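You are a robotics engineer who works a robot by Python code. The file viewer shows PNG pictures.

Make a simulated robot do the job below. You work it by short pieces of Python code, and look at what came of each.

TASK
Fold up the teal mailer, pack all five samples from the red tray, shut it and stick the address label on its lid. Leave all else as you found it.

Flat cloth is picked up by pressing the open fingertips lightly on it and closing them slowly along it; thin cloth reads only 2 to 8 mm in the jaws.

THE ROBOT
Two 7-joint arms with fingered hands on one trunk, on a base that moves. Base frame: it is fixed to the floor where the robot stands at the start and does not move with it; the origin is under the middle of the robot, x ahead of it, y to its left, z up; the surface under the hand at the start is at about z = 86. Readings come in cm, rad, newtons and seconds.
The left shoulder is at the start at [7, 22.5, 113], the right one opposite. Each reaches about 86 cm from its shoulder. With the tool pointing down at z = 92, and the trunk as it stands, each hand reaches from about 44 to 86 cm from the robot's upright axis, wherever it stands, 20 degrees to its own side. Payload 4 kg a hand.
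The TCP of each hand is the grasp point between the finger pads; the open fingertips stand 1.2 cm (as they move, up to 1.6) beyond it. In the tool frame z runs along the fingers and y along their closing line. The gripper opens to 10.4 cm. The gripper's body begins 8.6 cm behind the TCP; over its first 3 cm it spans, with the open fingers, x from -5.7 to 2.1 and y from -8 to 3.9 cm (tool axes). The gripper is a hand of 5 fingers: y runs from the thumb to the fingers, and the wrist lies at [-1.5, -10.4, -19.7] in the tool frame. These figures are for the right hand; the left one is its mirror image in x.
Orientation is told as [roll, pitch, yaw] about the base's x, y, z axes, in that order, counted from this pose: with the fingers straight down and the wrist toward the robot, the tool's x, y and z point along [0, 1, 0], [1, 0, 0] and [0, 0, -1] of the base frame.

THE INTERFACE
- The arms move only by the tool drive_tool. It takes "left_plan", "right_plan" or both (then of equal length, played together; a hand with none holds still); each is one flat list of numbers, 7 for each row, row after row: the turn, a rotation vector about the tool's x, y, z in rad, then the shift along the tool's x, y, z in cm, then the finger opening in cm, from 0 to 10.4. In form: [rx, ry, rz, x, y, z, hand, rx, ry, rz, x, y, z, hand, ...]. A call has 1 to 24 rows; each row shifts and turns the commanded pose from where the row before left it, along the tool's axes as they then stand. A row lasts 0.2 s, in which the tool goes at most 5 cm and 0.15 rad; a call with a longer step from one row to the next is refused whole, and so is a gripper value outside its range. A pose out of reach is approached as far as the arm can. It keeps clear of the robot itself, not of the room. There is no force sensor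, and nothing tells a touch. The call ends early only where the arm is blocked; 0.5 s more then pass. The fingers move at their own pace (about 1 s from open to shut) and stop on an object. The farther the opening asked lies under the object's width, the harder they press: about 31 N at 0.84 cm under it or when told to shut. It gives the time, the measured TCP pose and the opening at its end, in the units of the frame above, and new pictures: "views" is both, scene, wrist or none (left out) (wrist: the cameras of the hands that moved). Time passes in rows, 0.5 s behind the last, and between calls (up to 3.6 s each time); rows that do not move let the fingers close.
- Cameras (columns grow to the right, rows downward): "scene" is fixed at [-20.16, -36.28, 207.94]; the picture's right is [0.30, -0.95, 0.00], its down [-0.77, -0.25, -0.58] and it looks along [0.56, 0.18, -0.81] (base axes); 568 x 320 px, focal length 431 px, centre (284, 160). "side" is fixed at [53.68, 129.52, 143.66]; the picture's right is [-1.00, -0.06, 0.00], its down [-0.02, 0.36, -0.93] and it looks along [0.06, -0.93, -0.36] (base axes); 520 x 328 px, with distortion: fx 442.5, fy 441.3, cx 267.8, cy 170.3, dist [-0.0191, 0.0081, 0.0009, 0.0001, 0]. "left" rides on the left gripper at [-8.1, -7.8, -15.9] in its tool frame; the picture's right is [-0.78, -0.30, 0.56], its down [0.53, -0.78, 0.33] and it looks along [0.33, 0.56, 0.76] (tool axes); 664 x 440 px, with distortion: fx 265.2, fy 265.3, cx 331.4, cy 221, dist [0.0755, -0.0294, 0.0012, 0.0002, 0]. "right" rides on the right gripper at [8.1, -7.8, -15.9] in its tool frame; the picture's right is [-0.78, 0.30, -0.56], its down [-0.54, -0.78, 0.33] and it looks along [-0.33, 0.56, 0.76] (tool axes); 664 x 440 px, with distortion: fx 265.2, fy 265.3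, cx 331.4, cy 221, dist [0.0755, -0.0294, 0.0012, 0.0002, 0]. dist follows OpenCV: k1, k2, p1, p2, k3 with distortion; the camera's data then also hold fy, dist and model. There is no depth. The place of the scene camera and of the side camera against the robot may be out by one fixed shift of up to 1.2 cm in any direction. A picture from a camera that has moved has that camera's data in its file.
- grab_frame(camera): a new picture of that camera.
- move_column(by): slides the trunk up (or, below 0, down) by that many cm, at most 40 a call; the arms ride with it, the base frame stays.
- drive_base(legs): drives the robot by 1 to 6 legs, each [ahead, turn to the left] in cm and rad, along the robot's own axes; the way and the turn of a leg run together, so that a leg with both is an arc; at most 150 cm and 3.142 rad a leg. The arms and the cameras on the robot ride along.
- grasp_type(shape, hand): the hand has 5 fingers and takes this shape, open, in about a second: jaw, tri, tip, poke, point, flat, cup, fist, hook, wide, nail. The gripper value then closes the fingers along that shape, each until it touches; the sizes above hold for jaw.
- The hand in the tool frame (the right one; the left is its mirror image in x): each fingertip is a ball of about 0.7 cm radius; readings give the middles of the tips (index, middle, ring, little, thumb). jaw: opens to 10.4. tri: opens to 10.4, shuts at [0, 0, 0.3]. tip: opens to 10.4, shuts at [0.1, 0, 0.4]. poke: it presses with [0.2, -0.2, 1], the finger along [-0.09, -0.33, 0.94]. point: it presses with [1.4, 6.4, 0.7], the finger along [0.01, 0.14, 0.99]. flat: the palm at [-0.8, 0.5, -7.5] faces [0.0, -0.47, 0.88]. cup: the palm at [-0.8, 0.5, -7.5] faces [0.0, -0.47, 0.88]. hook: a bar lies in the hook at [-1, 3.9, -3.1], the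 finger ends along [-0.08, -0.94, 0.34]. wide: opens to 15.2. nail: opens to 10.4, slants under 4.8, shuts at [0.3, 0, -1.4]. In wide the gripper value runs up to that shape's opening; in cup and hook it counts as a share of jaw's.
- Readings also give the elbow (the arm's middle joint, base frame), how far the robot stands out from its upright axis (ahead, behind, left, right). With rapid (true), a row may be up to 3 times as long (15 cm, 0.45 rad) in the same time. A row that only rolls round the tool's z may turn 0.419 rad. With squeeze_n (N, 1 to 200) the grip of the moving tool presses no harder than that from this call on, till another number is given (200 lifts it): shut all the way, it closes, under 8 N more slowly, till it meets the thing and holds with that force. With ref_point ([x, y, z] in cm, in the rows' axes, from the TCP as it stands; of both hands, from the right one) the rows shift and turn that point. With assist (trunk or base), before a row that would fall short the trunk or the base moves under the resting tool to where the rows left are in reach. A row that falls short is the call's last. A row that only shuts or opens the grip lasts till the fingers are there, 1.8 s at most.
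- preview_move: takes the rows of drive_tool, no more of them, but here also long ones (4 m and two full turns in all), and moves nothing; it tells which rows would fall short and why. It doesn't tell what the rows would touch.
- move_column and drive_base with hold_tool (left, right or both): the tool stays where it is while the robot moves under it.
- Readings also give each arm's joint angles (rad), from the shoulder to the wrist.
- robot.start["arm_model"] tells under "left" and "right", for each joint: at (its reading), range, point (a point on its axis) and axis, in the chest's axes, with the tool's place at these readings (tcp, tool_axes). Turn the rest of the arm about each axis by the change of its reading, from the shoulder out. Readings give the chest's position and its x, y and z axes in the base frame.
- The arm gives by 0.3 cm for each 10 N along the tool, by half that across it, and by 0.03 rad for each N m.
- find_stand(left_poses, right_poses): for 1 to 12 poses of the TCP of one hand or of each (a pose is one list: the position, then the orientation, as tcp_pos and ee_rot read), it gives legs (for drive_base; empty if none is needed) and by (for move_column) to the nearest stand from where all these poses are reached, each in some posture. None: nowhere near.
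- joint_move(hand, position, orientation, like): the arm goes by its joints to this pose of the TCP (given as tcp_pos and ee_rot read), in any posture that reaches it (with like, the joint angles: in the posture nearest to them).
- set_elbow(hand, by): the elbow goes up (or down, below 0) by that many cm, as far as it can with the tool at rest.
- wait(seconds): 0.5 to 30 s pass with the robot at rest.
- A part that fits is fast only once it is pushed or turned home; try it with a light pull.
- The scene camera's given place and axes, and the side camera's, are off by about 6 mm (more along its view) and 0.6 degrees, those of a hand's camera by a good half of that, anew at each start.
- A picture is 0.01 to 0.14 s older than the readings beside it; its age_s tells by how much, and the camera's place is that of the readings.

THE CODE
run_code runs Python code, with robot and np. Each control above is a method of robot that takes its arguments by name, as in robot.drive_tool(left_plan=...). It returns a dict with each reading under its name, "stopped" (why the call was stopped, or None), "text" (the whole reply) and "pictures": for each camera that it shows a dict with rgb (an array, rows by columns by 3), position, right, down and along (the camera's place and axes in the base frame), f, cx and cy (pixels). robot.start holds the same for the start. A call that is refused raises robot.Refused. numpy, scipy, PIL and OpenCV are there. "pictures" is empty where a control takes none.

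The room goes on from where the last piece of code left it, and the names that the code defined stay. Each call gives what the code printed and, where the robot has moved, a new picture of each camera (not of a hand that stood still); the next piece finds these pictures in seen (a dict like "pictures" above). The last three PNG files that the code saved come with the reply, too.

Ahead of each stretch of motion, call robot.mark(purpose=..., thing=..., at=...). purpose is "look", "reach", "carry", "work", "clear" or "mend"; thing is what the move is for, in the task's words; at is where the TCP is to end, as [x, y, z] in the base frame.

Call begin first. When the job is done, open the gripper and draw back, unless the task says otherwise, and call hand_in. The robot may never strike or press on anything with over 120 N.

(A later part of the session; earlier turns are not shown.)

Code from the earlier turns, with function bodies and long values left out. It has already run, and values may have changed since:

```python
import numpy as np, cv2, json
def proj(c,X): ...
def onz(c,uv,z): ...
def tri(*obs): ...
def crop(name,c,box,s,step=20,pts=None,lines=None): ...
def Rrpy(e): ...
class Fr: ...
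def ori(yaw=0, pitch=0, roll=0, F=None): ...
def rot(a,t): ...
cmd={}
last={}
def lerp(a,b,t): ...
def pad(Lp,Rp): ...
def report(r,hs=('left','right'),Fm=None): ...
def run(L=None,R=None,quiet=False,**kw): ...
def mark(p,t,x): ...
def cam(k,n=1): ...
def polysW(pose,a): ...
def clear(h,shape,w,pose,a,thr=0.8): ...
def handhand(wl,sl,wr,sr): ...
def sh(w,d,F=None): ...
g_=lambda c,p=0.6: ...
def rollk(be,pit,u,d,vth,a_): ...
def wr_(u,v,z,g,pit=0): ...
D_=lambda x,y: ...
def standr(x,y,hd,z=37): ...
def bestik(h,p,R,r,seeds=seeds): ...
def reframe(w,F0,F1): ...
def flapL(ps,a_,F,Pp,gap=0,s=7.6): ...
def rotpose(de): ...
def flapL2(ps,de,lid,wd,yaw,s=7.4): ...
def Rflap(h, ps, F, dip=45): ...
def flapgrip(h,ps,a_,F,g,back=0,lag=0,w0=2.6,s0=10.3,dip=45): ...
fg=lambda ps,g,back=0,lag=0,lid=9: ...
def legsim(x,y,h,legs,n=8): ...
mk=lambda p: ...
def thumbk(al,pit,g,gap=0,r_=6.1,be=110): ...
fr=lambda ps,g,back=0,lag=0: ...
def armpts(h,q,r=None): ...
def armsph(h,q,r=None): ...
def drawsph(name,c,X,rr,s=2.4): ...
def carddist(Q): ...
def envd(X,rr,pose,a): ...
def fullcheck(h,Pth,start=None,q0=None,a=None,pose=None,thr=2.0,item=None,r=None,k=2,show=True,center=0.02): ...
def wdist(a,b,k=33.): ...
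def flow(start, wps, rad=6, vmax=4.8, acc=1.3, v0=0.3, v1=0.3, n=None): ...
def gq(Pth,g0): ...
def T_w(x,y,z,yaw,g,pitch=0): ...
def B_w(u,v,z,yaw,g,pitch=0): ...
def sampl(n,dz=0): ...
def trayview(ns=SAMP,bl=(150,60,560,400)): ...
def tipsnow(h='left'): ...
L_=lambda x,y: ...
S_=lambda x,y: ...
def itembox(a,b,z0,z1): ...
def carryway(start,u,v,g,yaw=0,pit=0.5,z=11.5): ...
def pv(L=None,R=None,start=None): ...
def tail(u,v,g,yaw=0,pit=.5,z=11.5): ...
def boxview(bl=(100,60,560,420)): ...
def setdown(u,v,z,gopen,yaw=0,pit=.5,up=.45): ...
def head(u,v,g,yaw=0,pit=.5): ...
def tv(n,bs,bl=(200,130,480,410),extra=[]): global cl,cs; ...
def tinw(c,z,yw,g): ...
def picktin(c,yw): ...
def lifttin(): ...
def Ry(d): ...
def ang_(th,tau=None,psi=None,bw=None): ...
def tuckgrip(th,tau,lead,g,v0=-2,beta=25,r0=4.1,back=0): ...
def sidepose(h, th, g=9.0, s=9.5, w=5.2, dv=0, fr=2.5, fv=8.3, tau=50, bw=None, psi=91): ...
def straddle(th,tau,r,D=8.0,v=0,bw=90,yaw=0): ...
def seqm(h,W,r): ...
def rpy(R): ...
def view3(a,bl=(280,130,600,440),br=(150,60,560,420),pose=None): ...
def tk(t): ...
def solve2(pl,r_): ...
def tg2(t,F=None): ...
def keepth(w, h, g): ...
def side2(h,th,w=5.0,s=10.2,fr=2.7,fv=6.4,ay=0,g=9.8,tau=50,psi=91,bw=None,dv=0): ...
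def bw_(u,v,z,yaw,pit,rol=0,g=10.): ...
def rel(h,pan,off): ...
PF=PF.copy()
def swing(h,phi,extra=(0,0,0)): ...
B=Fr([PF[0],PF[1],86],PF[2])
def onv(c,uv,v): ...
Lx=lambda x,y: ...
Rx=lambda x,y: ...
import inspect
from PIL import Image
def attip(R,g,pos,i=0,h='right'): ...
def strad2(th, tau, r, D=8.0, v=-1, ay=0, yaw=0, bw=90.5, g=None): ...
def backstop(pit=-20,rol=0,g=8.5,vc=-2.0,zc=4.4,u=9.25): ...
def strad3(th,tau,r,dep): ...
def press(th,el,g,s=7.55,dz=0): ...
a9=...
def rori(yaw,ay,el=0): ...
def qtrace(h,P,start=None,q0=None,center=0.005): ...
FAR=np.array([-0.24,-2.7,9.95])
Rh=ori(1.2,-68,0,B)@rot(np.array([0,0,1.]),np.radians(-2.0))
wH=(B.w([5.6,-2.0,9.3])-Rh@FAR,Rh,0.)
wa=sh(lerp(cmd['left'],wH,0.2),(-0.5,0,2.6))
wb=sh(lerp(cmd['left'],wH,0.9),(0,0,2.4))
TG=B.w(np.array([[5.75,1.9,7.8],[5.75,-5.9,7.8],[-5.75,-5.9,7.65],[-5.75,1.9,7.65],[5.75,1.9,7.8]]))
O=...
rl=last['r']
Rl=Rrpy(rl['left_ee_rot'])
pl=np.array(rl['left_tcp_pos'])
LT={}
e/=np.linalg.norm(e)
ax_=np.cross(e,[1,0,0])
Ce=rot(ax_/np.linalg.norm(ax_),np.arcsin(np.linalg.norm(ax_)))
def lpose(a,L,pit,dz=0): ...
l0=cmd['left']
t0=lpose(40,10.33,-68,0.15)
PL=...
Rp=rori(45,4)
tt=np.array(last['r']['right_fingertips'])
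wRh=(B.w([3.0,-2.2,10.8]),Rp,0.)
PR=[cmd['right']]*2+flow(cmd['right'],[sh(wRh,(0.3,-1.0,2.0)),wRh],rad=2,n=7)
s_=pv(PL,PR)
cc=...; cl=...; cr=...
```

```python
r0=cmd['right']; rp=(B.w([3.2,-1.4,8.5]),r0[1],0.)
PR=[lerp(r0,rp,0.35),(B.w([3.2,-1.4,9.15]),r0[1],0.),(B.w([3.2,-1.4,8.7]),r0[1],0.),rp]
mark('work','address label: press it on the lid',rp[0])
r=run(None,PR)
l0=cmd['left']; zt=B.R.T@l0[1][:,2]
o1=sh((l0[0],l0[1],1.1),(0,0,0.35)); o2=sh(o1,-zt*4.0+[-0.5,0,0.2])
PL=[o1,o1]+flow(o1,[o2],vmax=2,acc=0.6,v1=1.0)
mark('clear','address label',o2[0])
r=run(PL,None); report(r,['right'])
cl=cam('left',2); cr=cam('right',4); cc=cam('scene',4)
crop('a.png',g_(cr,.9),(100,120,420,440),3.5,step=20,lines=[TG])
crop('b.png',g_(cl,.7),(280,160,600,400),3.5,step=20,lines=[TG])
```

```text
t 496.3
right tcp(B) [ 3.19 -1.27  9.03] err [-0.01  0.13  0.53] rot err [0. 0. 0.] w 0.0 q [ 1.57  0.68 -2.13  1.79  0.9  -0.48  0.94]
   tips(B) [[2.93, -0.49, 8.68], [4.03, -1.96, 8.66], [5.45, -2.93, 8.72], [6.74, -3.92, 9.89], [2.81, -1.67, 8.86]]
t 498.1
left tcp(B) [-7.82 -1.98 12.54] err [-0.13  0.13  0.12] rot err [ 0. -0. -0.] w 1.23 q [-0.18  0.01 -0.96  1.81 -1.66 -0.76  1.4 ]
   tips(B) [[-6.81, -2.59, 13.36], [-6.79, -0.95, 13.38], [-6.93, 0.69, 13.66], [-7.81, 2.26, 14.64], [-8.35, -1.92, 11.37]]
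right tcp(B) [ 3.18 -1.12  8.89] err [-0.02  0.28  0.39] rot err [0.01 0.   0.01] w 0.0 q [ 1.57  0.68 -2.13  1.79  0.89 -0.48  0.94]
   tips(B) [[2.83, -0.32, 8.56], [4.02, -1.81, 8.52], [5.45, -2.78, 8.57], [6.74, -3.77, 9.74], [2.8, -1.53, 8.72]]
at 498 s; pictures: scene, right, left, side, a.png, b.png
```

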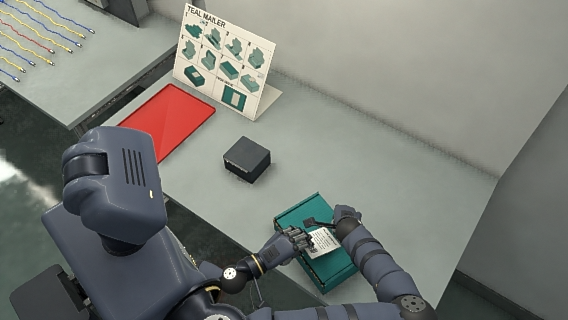

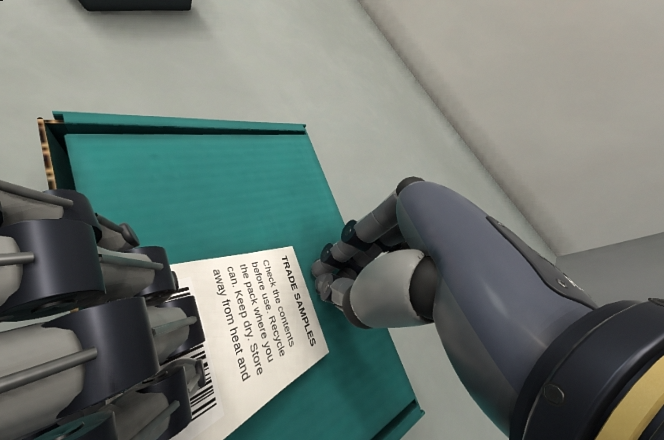

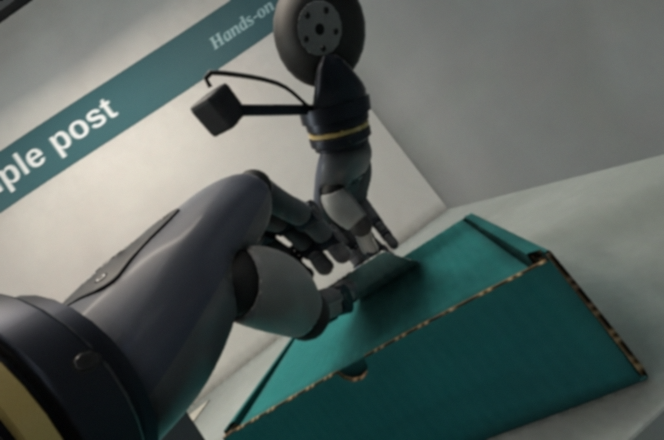

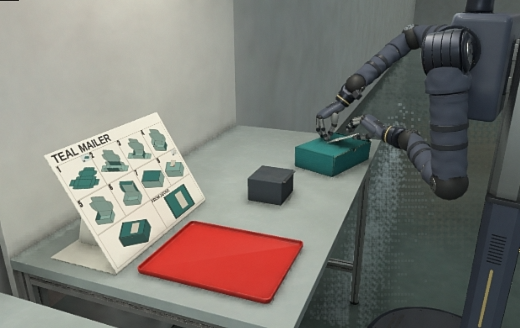

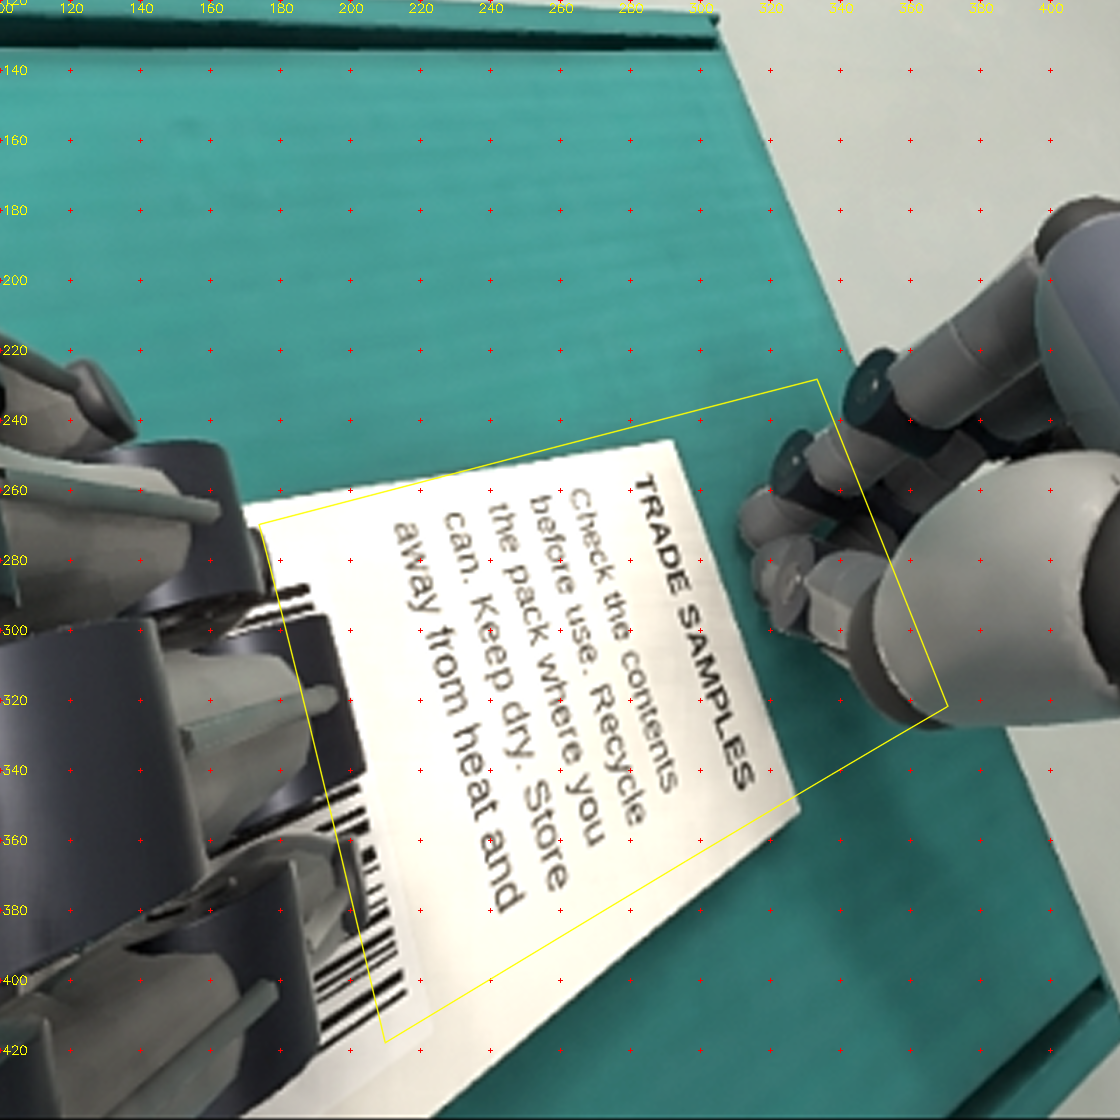

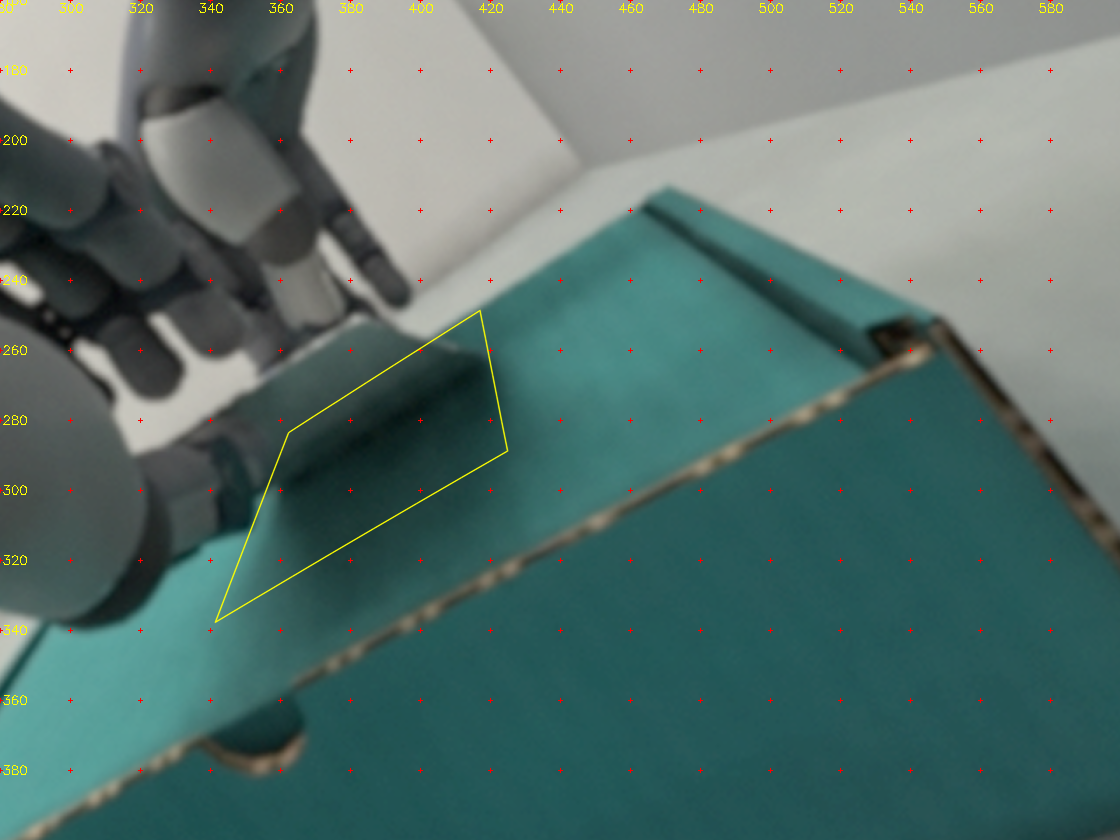

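```python
cl=cam('left',8); cs=cam('side',8); cc=cam('scene',8)
crop('a.png',g_(cl,.55),(310,225,440,325),9,step=10)
crop('b.png',g_(cs,.8),(290,110,380,180),12,step=10)
crop('c.png',g_(cc,1),(265,185,375,298),9,step=10,lines=polysW(PF,a9))
print(last['r']['text'])
```

```text
time_s: 498.1
left_tcp_pos: [32.4, -27.35, 98.54]
left_ee_rot: [0.086, -0.975, -0.769]
left_gripper_width: 1.23
left_shape: jaw
left_fingertips: [[-0.54, 1.28, 0.38], [1.1, 1.21, 0.38], [2.75, 1.26, 0.1], [4.33, 1.49, -1.18], [-0.02, -1.27, 0.21]]
left_joint angles: [-0.185, 0.007, -0.958, 1.81, -1.66, -0.756, 1.395]
left_elbow: [13.18, 18.58, 99.01]
right_tcp_pos: [41.6, -33.44, 94.89]
right_ee_rot: [0.075, -0.002, 0.129]
right_gripper_width: 0.0
right_shape: jaw
right_fingertips: [[0.79, 0.32, 0.39], [-1.1, 0.1, 0.29], [-2.79, 0.41, 0.11], [-4.31, 0.62, -1.17], [-0.02, -0.56, 0.17]]
right_joint angles: [1.569, 0.679, -2.126, 1.791, 0.894, -0.478, 0.937]
right_elbow: [9.12, -51.6, 130.6]
left joints allow a turn about the tool's z of: [4.014, -0.349]
trunk travel left (down, up): [-81.3, 12.7]
robot x, y, heading: [0.9, 1.61, -0.527]
stands out: [58.8, 27.0, 30.8, 49.7]
chest position: [0.72, 1.5, 131.57]
chest axes: [[0.8655, -0.5009, 0.0006], [0.5009, 0.8655, 0.0], [-0.0005, 0.0003, 1.0]]
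at 498 s; pictures: a.png, b.png, c.png
```

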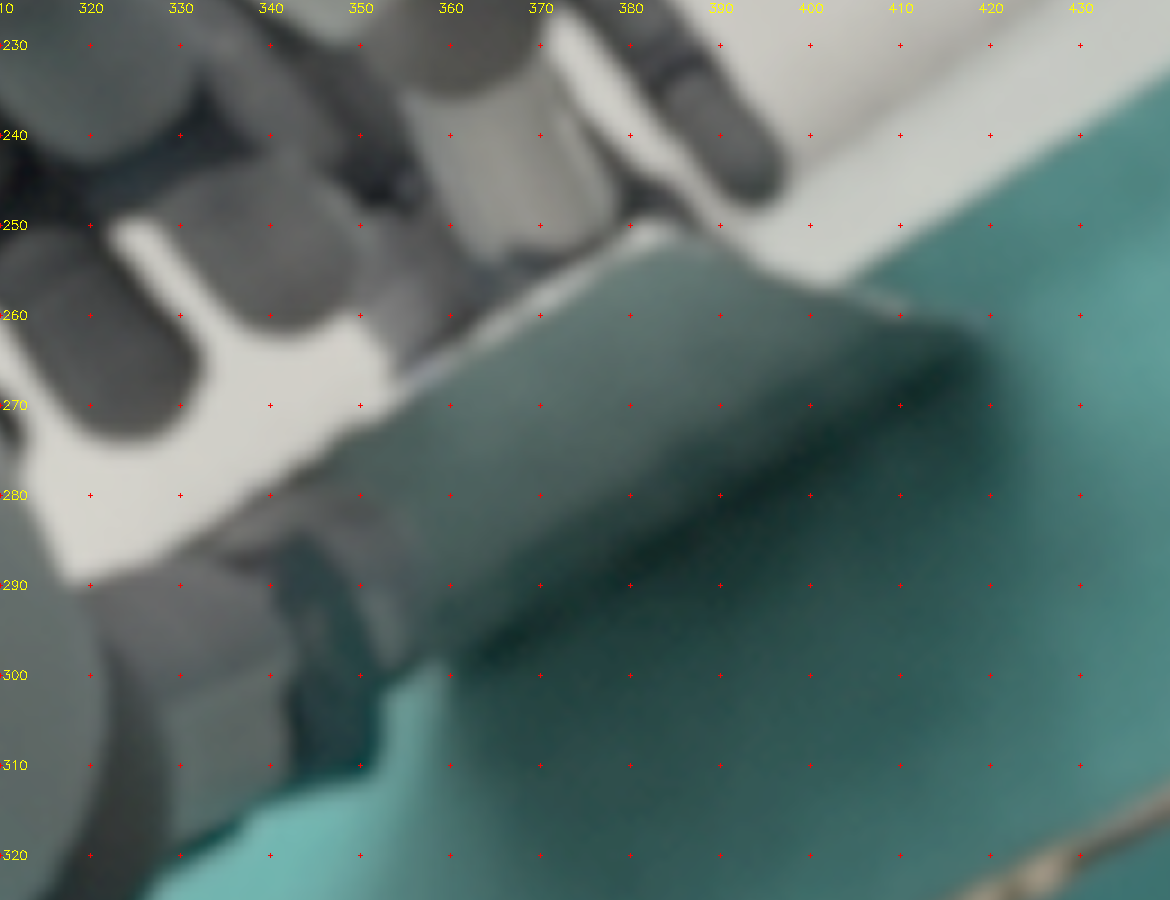

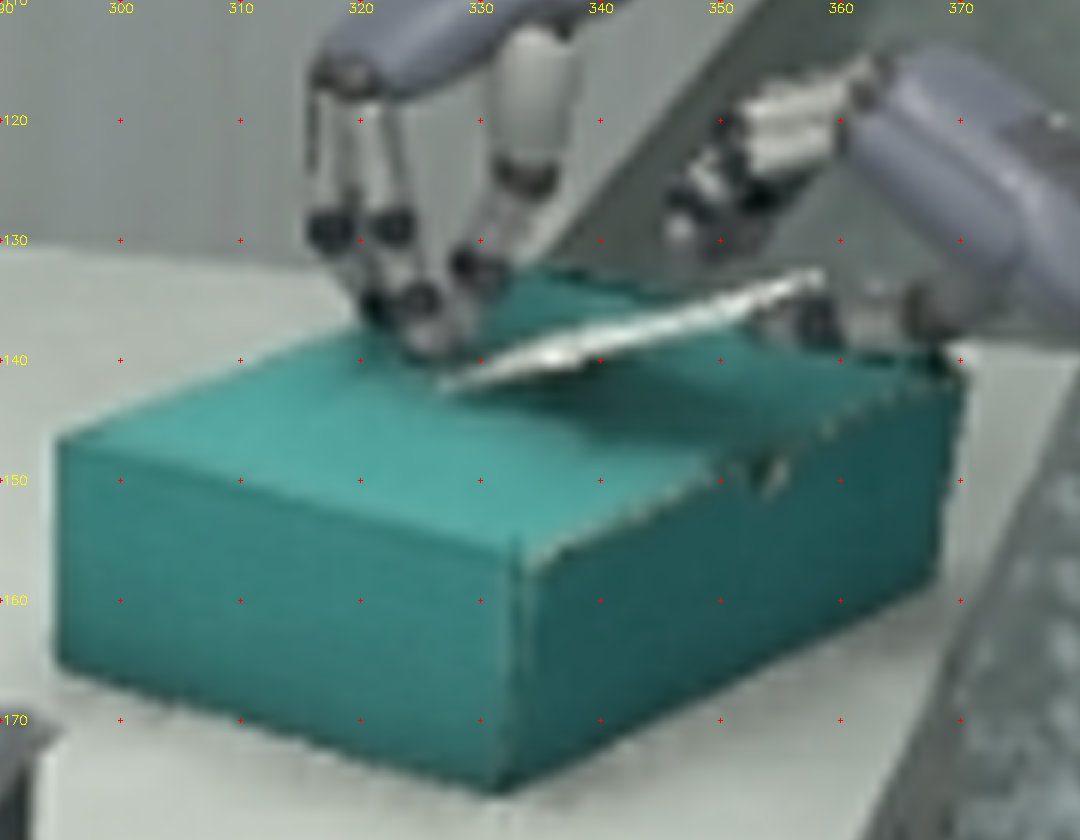

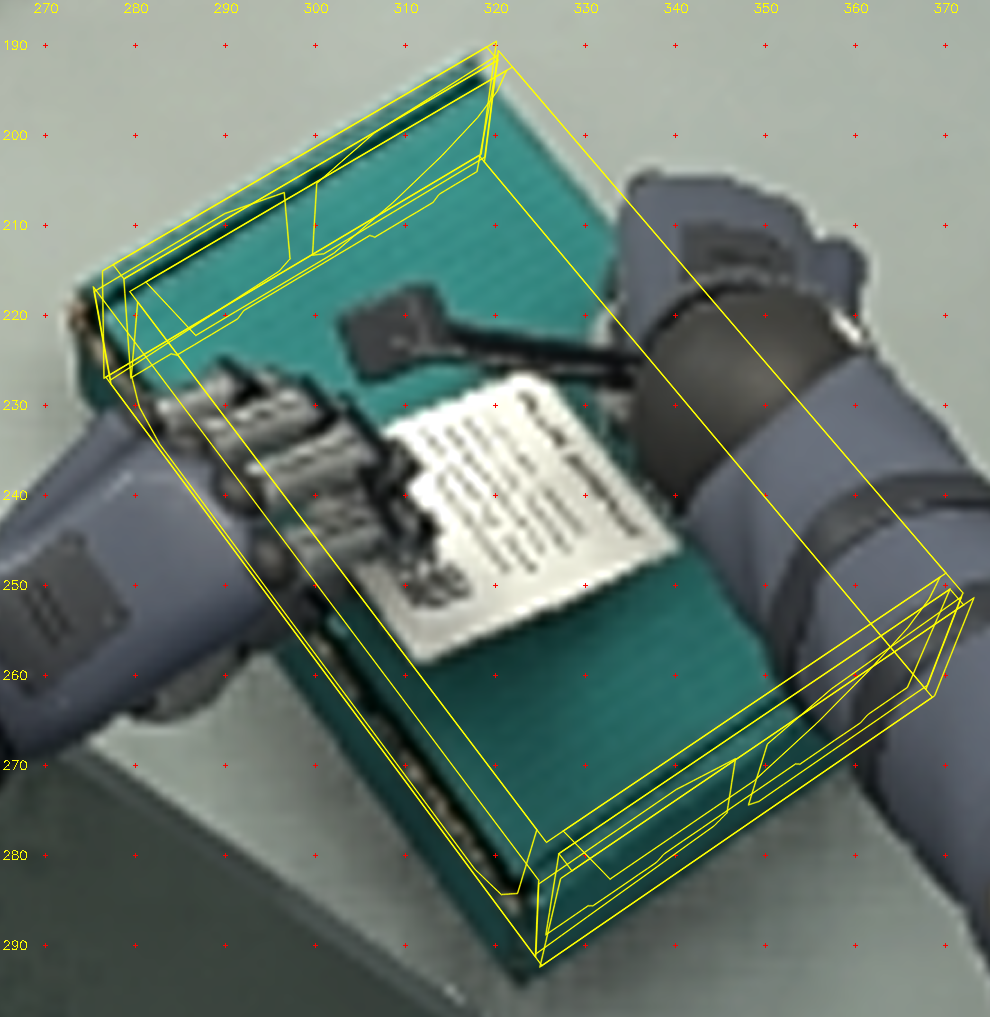

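```python
for p in ((383,250.3),(390,253),(397,256.3),(404,257.5),(411,260),(417,262.5)): print(p,onv(cl,p,-5.9))
print('far right (right cam)',B.l(onz(cr,np.array([328.5,351.5]),93.6)).round(2),'far left',B.l(onz(cr,np.array([291.5,245.5]),93.6)).round(2))
print('scene FR',onv(cc,(312,259),-5.9),tri((cl,np.array([383,250.3])),(cc,np.array([312,259.])))[0]@np.eye(3), B.l(tri((cl,np.array([383,250.3])),(cc,np.array([312,259.])))[0]).round(2))
print('BR tri',B.l(tri((cr,np.array([328.5,351.5])),(cc,np.array([340.3,245.5])))[0]).round(2))
for z in (93.6,): print([B.l(onz(cr,np.array(p),z)).round(2).tolist() for p in ((305,124.5),(425,411.5),(53,112))])
print([B.l(onz(cc,np.array(p),93.8)).round(2).tolist() for p in ((317.5,191),(274,217.5),(324.5,285.5))],[B.l(onz(cc,np.array(p),93.8)).round(2).tolist() for p in ((320,189.5),(276.5,215.7),(327.3,283))])
```

```text
(383, 250.3) [-9.25 -5.9  12.11]
(390, 253) [-8.03 -5.9  11.52]
(397, 256.3) [-6.78 -5.9  10.85]
(404, 257.5) [-4.79 -5.9  10.08]
(411, 260) [-2.8  -5.9   9.16]
(417, 262.5) [-0.92 -5.9   8.24]
far right (right cam) [ 1.65 -6.21  7.6 ] far left [1.69 1.46 7.6 ]
scene FR [-8.73 -5.9  11.15] [ 28.97 -29.8   98.03] [-9.02 -6.02 12.03]
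BR tri [ 1.42 -6.09  8.08]
[[7.35, 12.37, 7.6], [7.48, -13.13, 7.6], [-9.26, 12.36, 7.6]]
[[7.2, 12.61, 7.8], [-9.32, 12.28, 7.8], [-9.4, -12.89, 7.8]] [[8.19, 12.62, 7.8], [-8.36, 12.37, 7.8], [-8.34, -12.76, 7.8]]
at 498 s; pictures: none, as the robot has not moved
```

```python
du,dv=-1.0,-0.12
PF=np.array(PF,float); PF[:2]+=(B.R@np.array([du,dv,0]))[:2]; POSE=PF.copy(); Bold=B
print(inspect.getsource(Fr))
```

```text
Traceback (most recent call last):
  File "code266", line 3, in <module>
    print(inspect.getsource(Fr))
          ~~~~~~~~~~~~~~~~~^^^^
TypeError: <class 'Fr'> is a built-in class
at 498 s; pictures: none, as the robot has not moved
```

```python
import copy
B=copy.deepcopy(Bold); B.o=B.o+B.R@np.array([du,dv,0]); print(B.o,PF,B.l(Bold.o))
TG=B.w(np.array([[5.75,1.9,7.75],[5.75,-5.9,7.75],[-5.75,-5.9,7.45],[-5.75,1.9,7.45],[5.75,1.9,7.75]]))
l0=cmd['left']; r0=cmd['right']
zt=B.R.T@l0[1][:,2]; yt=B.R.T@l0[1][:,1]
lp=sh((l0[0],l0[1],0.),-yt*0.3)
wH2=lpose(41,10.35,-68,0.5); lm=lerp(lp,wH2,0.45); lm=sh(lm,(-0.7,0,1.3))
PL=flow(lp,[lm,wH2],rad=3,vmax=1.6,acc=0.5,v1=0.15)
ru=(B.w([5.0,-3.0,14.0]),r0[1],0.)
PR=flow(r0,[sh(r0,(0.1,-0.1,2.0)),ru],rad=1.5,vmax=2.5,n=5)
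print([B.l(w[0]).round(1).tolist() for w in PL],handhand(wH2,'jaw',ru,'jaw'))
s_=pv(PL,PR); print(s_)
if s_=='OK':
    mark('mend','address label',wH2[0])
    t0=last['r']['time_s']; r=run([sh((l0[0],l0[1],1.1),-yt*0.3),lp],None,squeeze_n=10); print(np.round(r['left_fingertips'],2).tolist())
    r=run(PL,PR); print(np.round(r['left_fingertips'],2).tolist())
    cl=cam('left',2); cr=cam('right',4); cc=cam('scene',4)
    crop('a.png',g_(cr,.9),(80,120,400,440),3.5,step=20,lines=[TG])
    crop('b.png',g_(cl,.7),(280,180,600,420),3.5,step=20,lines=[TG])
    crop('c.png',g_(cc,1),(265,185,375,298),9,step=10,lines=[TG])
```

```text
[ 38.92 -30.08  86.  ] [ 38.92 -30.08  -0.66   0.     0.     0.  ] [1.   0.12 0.  ]
[[-6.6, -2.0, 12.6], [-6.0, -2.0, 13.3], [-5.1, -2.0, 14.1], [-4.0, -2.1, 14.7], [-2.9, -2.1, 14.9], [-2.2, -2.1, 15.0], [-1.9, -2.1, 15.0]] idx/th 3.7
OK
t 499.8
left tcp(B) [-6.83 -1.8  12.3 ] err [0.02 0.17 0.13] rot err [ 0. -0. -0.] w 0.08 q [-0.19  0.01 -0.96  1.81 -1.67 -0.76  1.4 ]
   tips(B) [[-6.4, -2.31, 12.47], [-6.5, -0.53, 12.43], [-6.65, 0.85, 12.32], [-7.56, 2.5, 13.31], [-7.11, -1.77, 11.51]]
[[-0.48, 0.41, 0.27], [1.29, 0.22, 0.2], [2.66, -0.04, 0.13], [4.32, 0.17, -1.18], [-0.01, -0.81, 0.21]]
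t 501.6
left tcp(B) [-1.85 -2.03 15.06] err [0.01 0.1  0.05] rot err [ 0.01  0.   -0.  ] w 0.0 q [ 0.    0.02 -1.    1.64 -1.86 -0.83  1.67]
   tips(B) [[-1.5, -2.58, 15.26], [-1.32, -0.88, 15.21], [-1.68, 0.63, 15.13], [-2.77, 2.27, 15.91], [-1.96, -1.99, 14.23]]
right tcp(B) [ 4.89 -2.94 14.01] err [-0.11  0.06  0.01] rot err [0.   0.01 0.  ] w 0.0 q [ 1.73  0.74 -2.18  1.85  1.1  -0.48  0.8 ]
   tips(B) [[4.7, -2.17, 13.69], [5.83, -3.59, 13.71], [7.15, -4.6, 13.69], [8.44, -5.59, 14.86], [4.5, -3.34, 13.84]]
[[-0.53, 0.35, 0.25], [1.17, 0.26, 0.43], [2.66, -0.04, 0.13], [4.32, 0.17, -1.18], [-0.01, -0.81, 0.21]]
at 502 s; pictures: scene, right, left, side, a.png, b.png, c.png
```

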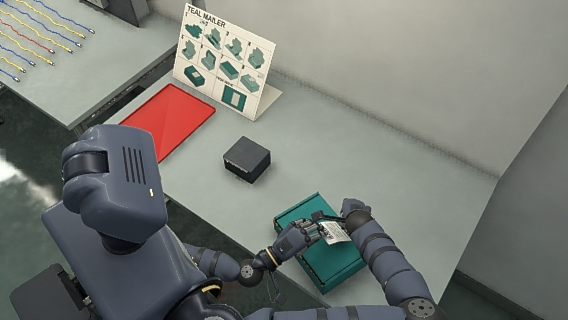

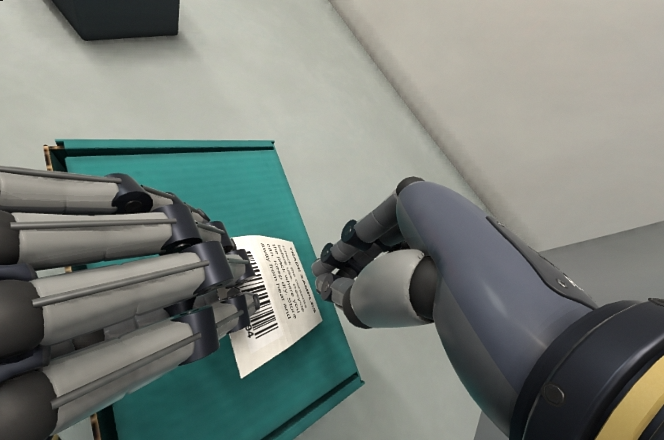

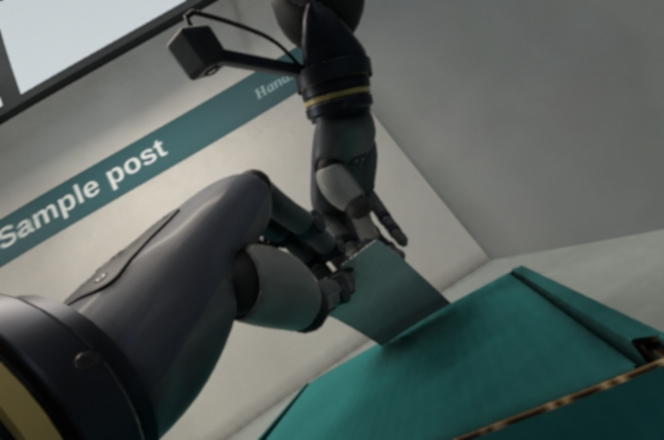

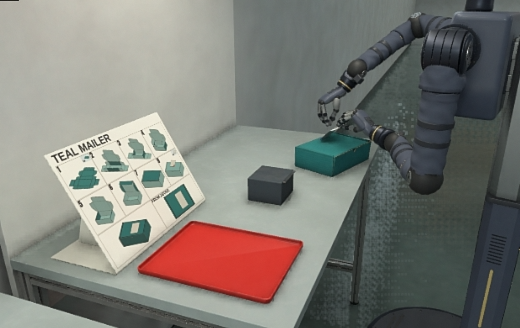

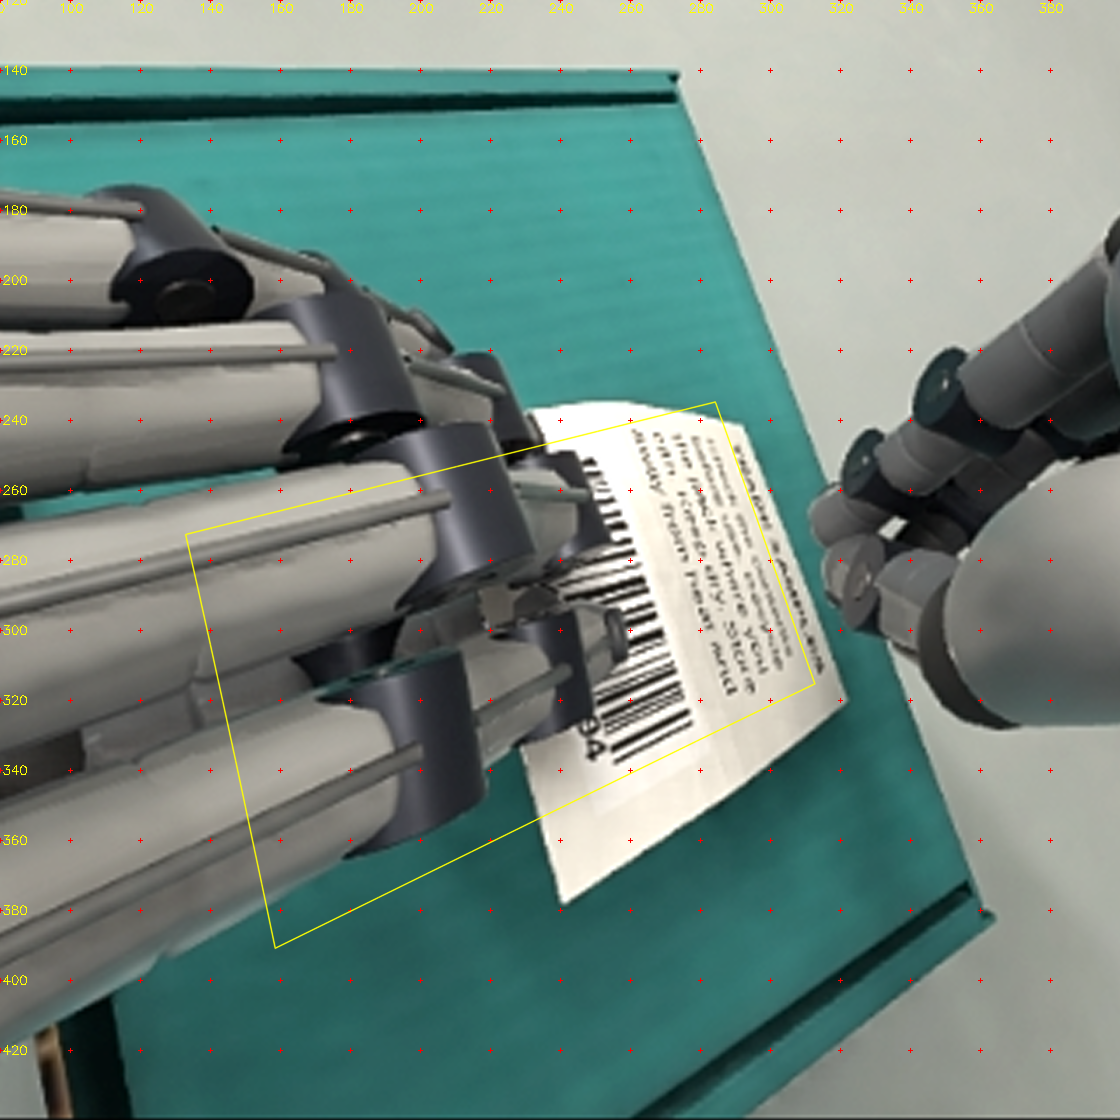

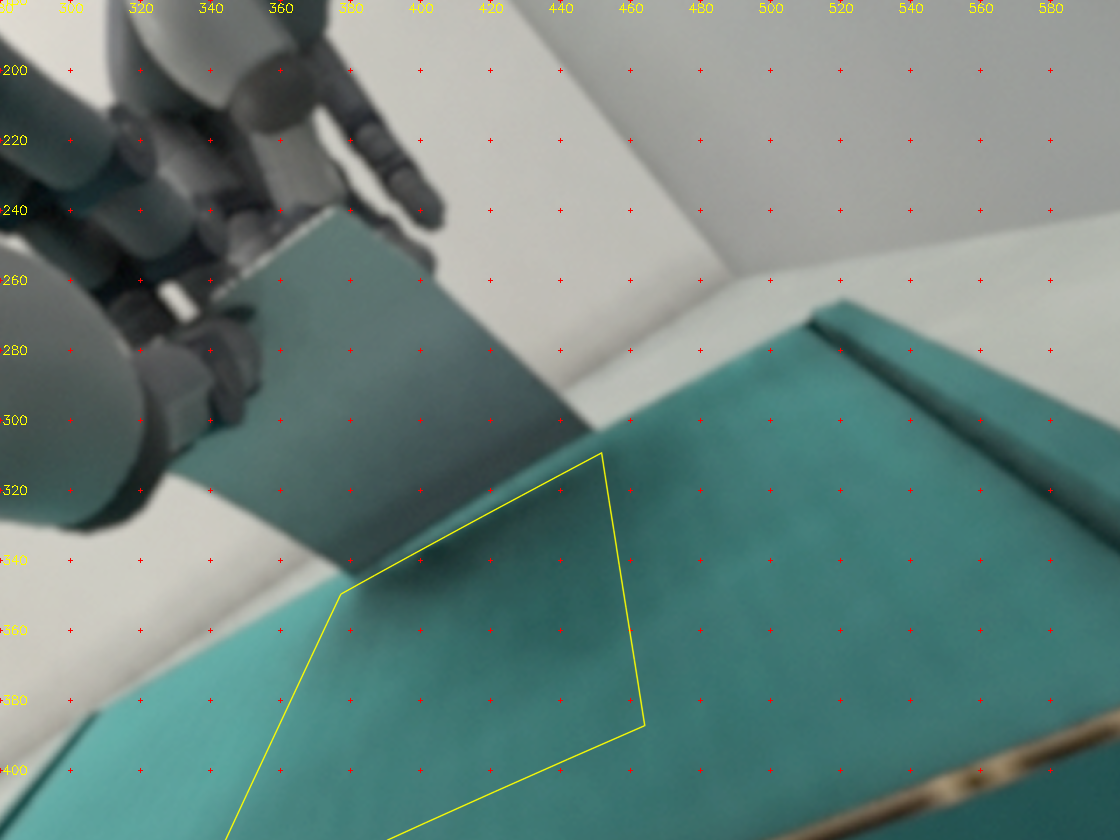

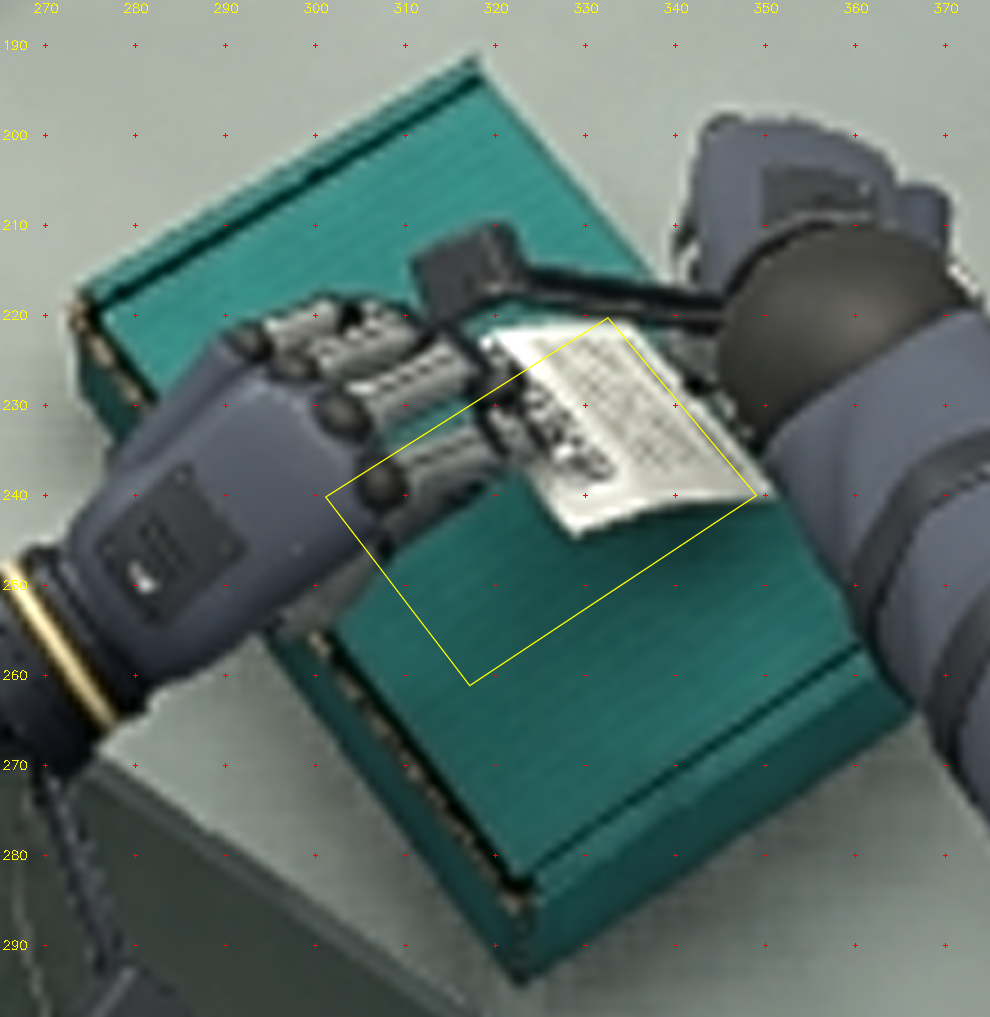

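```python
O={'FR':((240.5,378),(376,239.5),(329,244.5)),'BR':((322,320),(449.5,303),(351,240)),'BL':((292,241.5),(382,344.5),(334.5,221)),
 'boxBR':((364,382),(521.5,265.5),None),'lidBL':((274,149),(307.5,383.5),(318.3,194.5))}
rl=last['r']; Rl=Rrpy(rl['left_ee_rot']); pl=np.array(rl['left_tcp_pos']); LT={}
for k,o in O.items():
    X,e_=tri(*[(c_,np.array(a)) for c_,a in zip((cr,cl),o) if a is not None]); LT[k]=X; print(k,B.l(X).round(2),'tool',((X-pl)@Rl).round(2),[x.tolist() for x in e_], None if o[2] is None else (proj(cc,X)-o[2]).round(1))
print(np.linalg.norm(LT['FR']-LT['BR']),np.linalg.norm(LT['BL']-LT['BR']))
```

```text
FR [-2.67 -6.02 15.32] tool [-3.99  0.18 -0.85] [[-2.6, -4.7], [2.7, -2.7]] [-0.4 -1. ]
BR [ 6.13 -6.28  8.24] tool [-4.44 -3.04  9.96] [[-1.8, -2.7], [2.3, -2.3]] [ 0.1 -0.4]
BL [6.15 1.2  7.86] tool [ 3.01 -3.86 10.12] [[-1.2, -1.4], [1.5, -1.1]] [0.5 0.1]
boxBR [  8.31 -12.64   7.72] tool [-10.75  -2.29  12.19] [[-1.2, -2.2], [1.4, -1.7]] None
lidBL [ 7.9  11.75  7.71] tool [13.57 -4.01 11.78] [[-2.5, -2.6], [3.1, -1.6]] [ 0.3 -0.7]
11.294199769621798 7.492774269069734
at 502 s; pictures: none, as the robot has not moved
```

```python
e=(LT['BL']-LT['BR'])@Rl; e/=np.linalg.norm(e); print(e.round(3))
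ax_=np.cross(e,[1,0,0]); Ce=rot(ax_/np.linalg.norm(ax_),np.arcsin(np.linalg.norm(ax_)))
def lpose(a,L,pit,dz=0):
    a=np.radians(a); return (B.w([5.9-L*np.cos(a),-2.0,7.72+L*np.sin(a)+dz]),ori(0.2,pit,0,B)@Ce,0.)
PL=[lpose(41,10.63,-68,0.25),lpose(38,10.63,-68),lpose(33.5,10.68,-68),lpose(28,10.66,-66),lpose(22,10.55,-63),lpose(16.5,10.42,-59.5),lpose(13,10.3,-57),lpose(11.5,10.22,-56)]
r0=cmd['right']; rp=(B.w([3.0,-1.9,8.45]),r0[1],0.)
PR=[r0]*3+flow(r0,[(B.w([3.0,-1.9,10.8]),r0[1],0.)],n=5,v1=1.0)+[(B.w([3.0,-1.9,z]),r0[1],0.) for z in (9.8,9.1,8.7)]+[rp]
for a,b in zip(*pad(PL,PR)): print(B.l(a[0]).round(2),B.l(b[0]).round(1),handhand(a,'jaw',b,'jaw'))
s_=pv(PL,PR); print(s_)
if s_=='OK':
    mark('carry','address label',PL[-1][0])
    r=run(PL,PR); t0=r['time_s']
    cr0=cam('right',2)
    l0=cmd['left']; mark('clear','address label',l0[0])
    r=run([(l0[0],l0[1],1.6)],None); print('open took',r['time_s']-t0,np.round(r['left_fingertips'],2).tolist()); report(r,['right'])
    cl=cam('left',4); cr=cam('right',4); cs=cam('side',6)
    A=crop(None,g_(cr0,.9),(140,180,420,440),2.4,step=20,lines=[TG]); A2=crop(None,g_(cr,.9),(140,180,420,440),2.4,step=20,lines=[TG]); Image.fromarray(np.hstack([A,A2])).save('a.png')
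    crop('b.png',g_(cl,.55),(300,200,440,320),8,step=10)
    crop('c.png',g_(cs,.8),(290,110,380,180),12,step=10)
```

```text
[ 0.99 -0.11  0.02]
[-2.12 -2.   14.94] [ 5. -3. 14.] idx/th 4.0
[-2.48 -2.   14.26] [ 5. -3. 14.] idx/th 4.5
[-3.01 -2.   13.61] [ 5. -3. 14.] idx/th 5.1
[-3.51 -2.   12.72] [ 4.8 -2.9 13.7] idx/th 5.6
[-3.88 -2.   11.67] [ 4.5 -2.7 13.1] idx/th 5.7
[-4.09 -2.   10.68] [ 3.9 -2.4 12.3] idx/th 5.3
[-4.14 -2.   10.04] [ 3.4 -2.1 11.4] mid/thB 4.6
[-4.11 -2.    9.76] [ 3.  -1.9 10.8] mid/thB 4.0
[-4.11 -2.    9.76] [ 3.  -1.9  9.8] mid/thB 3.8
[-4.11 -2.    9.76] [ 3.  -1.9  9.1] mid/thB 3.6
[-4.11 -2.    9.76] [ 3.  -1.9  8.7] mid/thB 3.5
[-4.11 -2.    9.76] [ 3.  -1.9  8.5] mid/thB 3.4
OK
t 504.4
left tcp(B) [-4.34 -1.93  9.82] err [-0.22  0.07  0.06] rot err [ 0.   -0.01 -0.  ] w 0.0 q [-0.11  0.   -0.95  1.68 -1.69 -0.76  1.46]
   tips(B) [[-3.91, -2.58, 9.95], [-3.81, -0.88, 9.92], [-4.33, 0.79, 10.05], [-5.05, 2.32, 11.06], [-4.5, -1.77, 8.99]]
right tcp(B) [ 3.01 -1.76  8.83] err [0.01 0.14 0.38] rot err [0.   0.   0.01] w 0.0 q [ 1.56  0.71 -2.12  1.84  0.85 -0.5   0.96]
   tips(B) [[2.76, -1.07, 8.45], [3.8, -2.47, 8.48], [5.27, -3.41, 8.51], [6.56, -4.4, 9.68], [2.62, -2.16, 8.66]]
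t 505.9
left tcp(B) [-4.06 -1.98  9.83] err [0.06 0.02 0.07] rot err [-0.   -0.01  0.  ] w 1.94 q [-0.11 -0.   -0.95  1.68 -1.69 -0.76  1.46]
   tips(B) [[-2.91, -2.78, 10.75], [-2.85, -1.07, 10.9], [-3.2, 0.61, 11.34], [-3.88, 1.99, 12.46], [-4.92, -1.86, 8.24]]
open took 1.5 [[-0.66, 1.48, 0.43], [1.06, 1.46, 0.44], [2.76, 1.45, -0.06], [4.22, 1.85, -1.21], [-0.08, -1.8, 0.17]]
right tcp(B) [ 3.02 -1.75  8.83] err [0.02 0.15 0.38] rot err [0.01 0.   0.01] w 0.0 q [ 1.56  0.71 -2.12  1.84  0.85 -0.5   0.96]
   tips(B) [[2.76, -1.07, 8.45], [3.81, -2.46, 8.48], [5.28, -3.41, 8.52], [6.57, -4.39, 9.68], [2.63, -2.15, 8.66]]
at 506 s; pictures: scene, right, left, side, a.png, b.png, c.png
```

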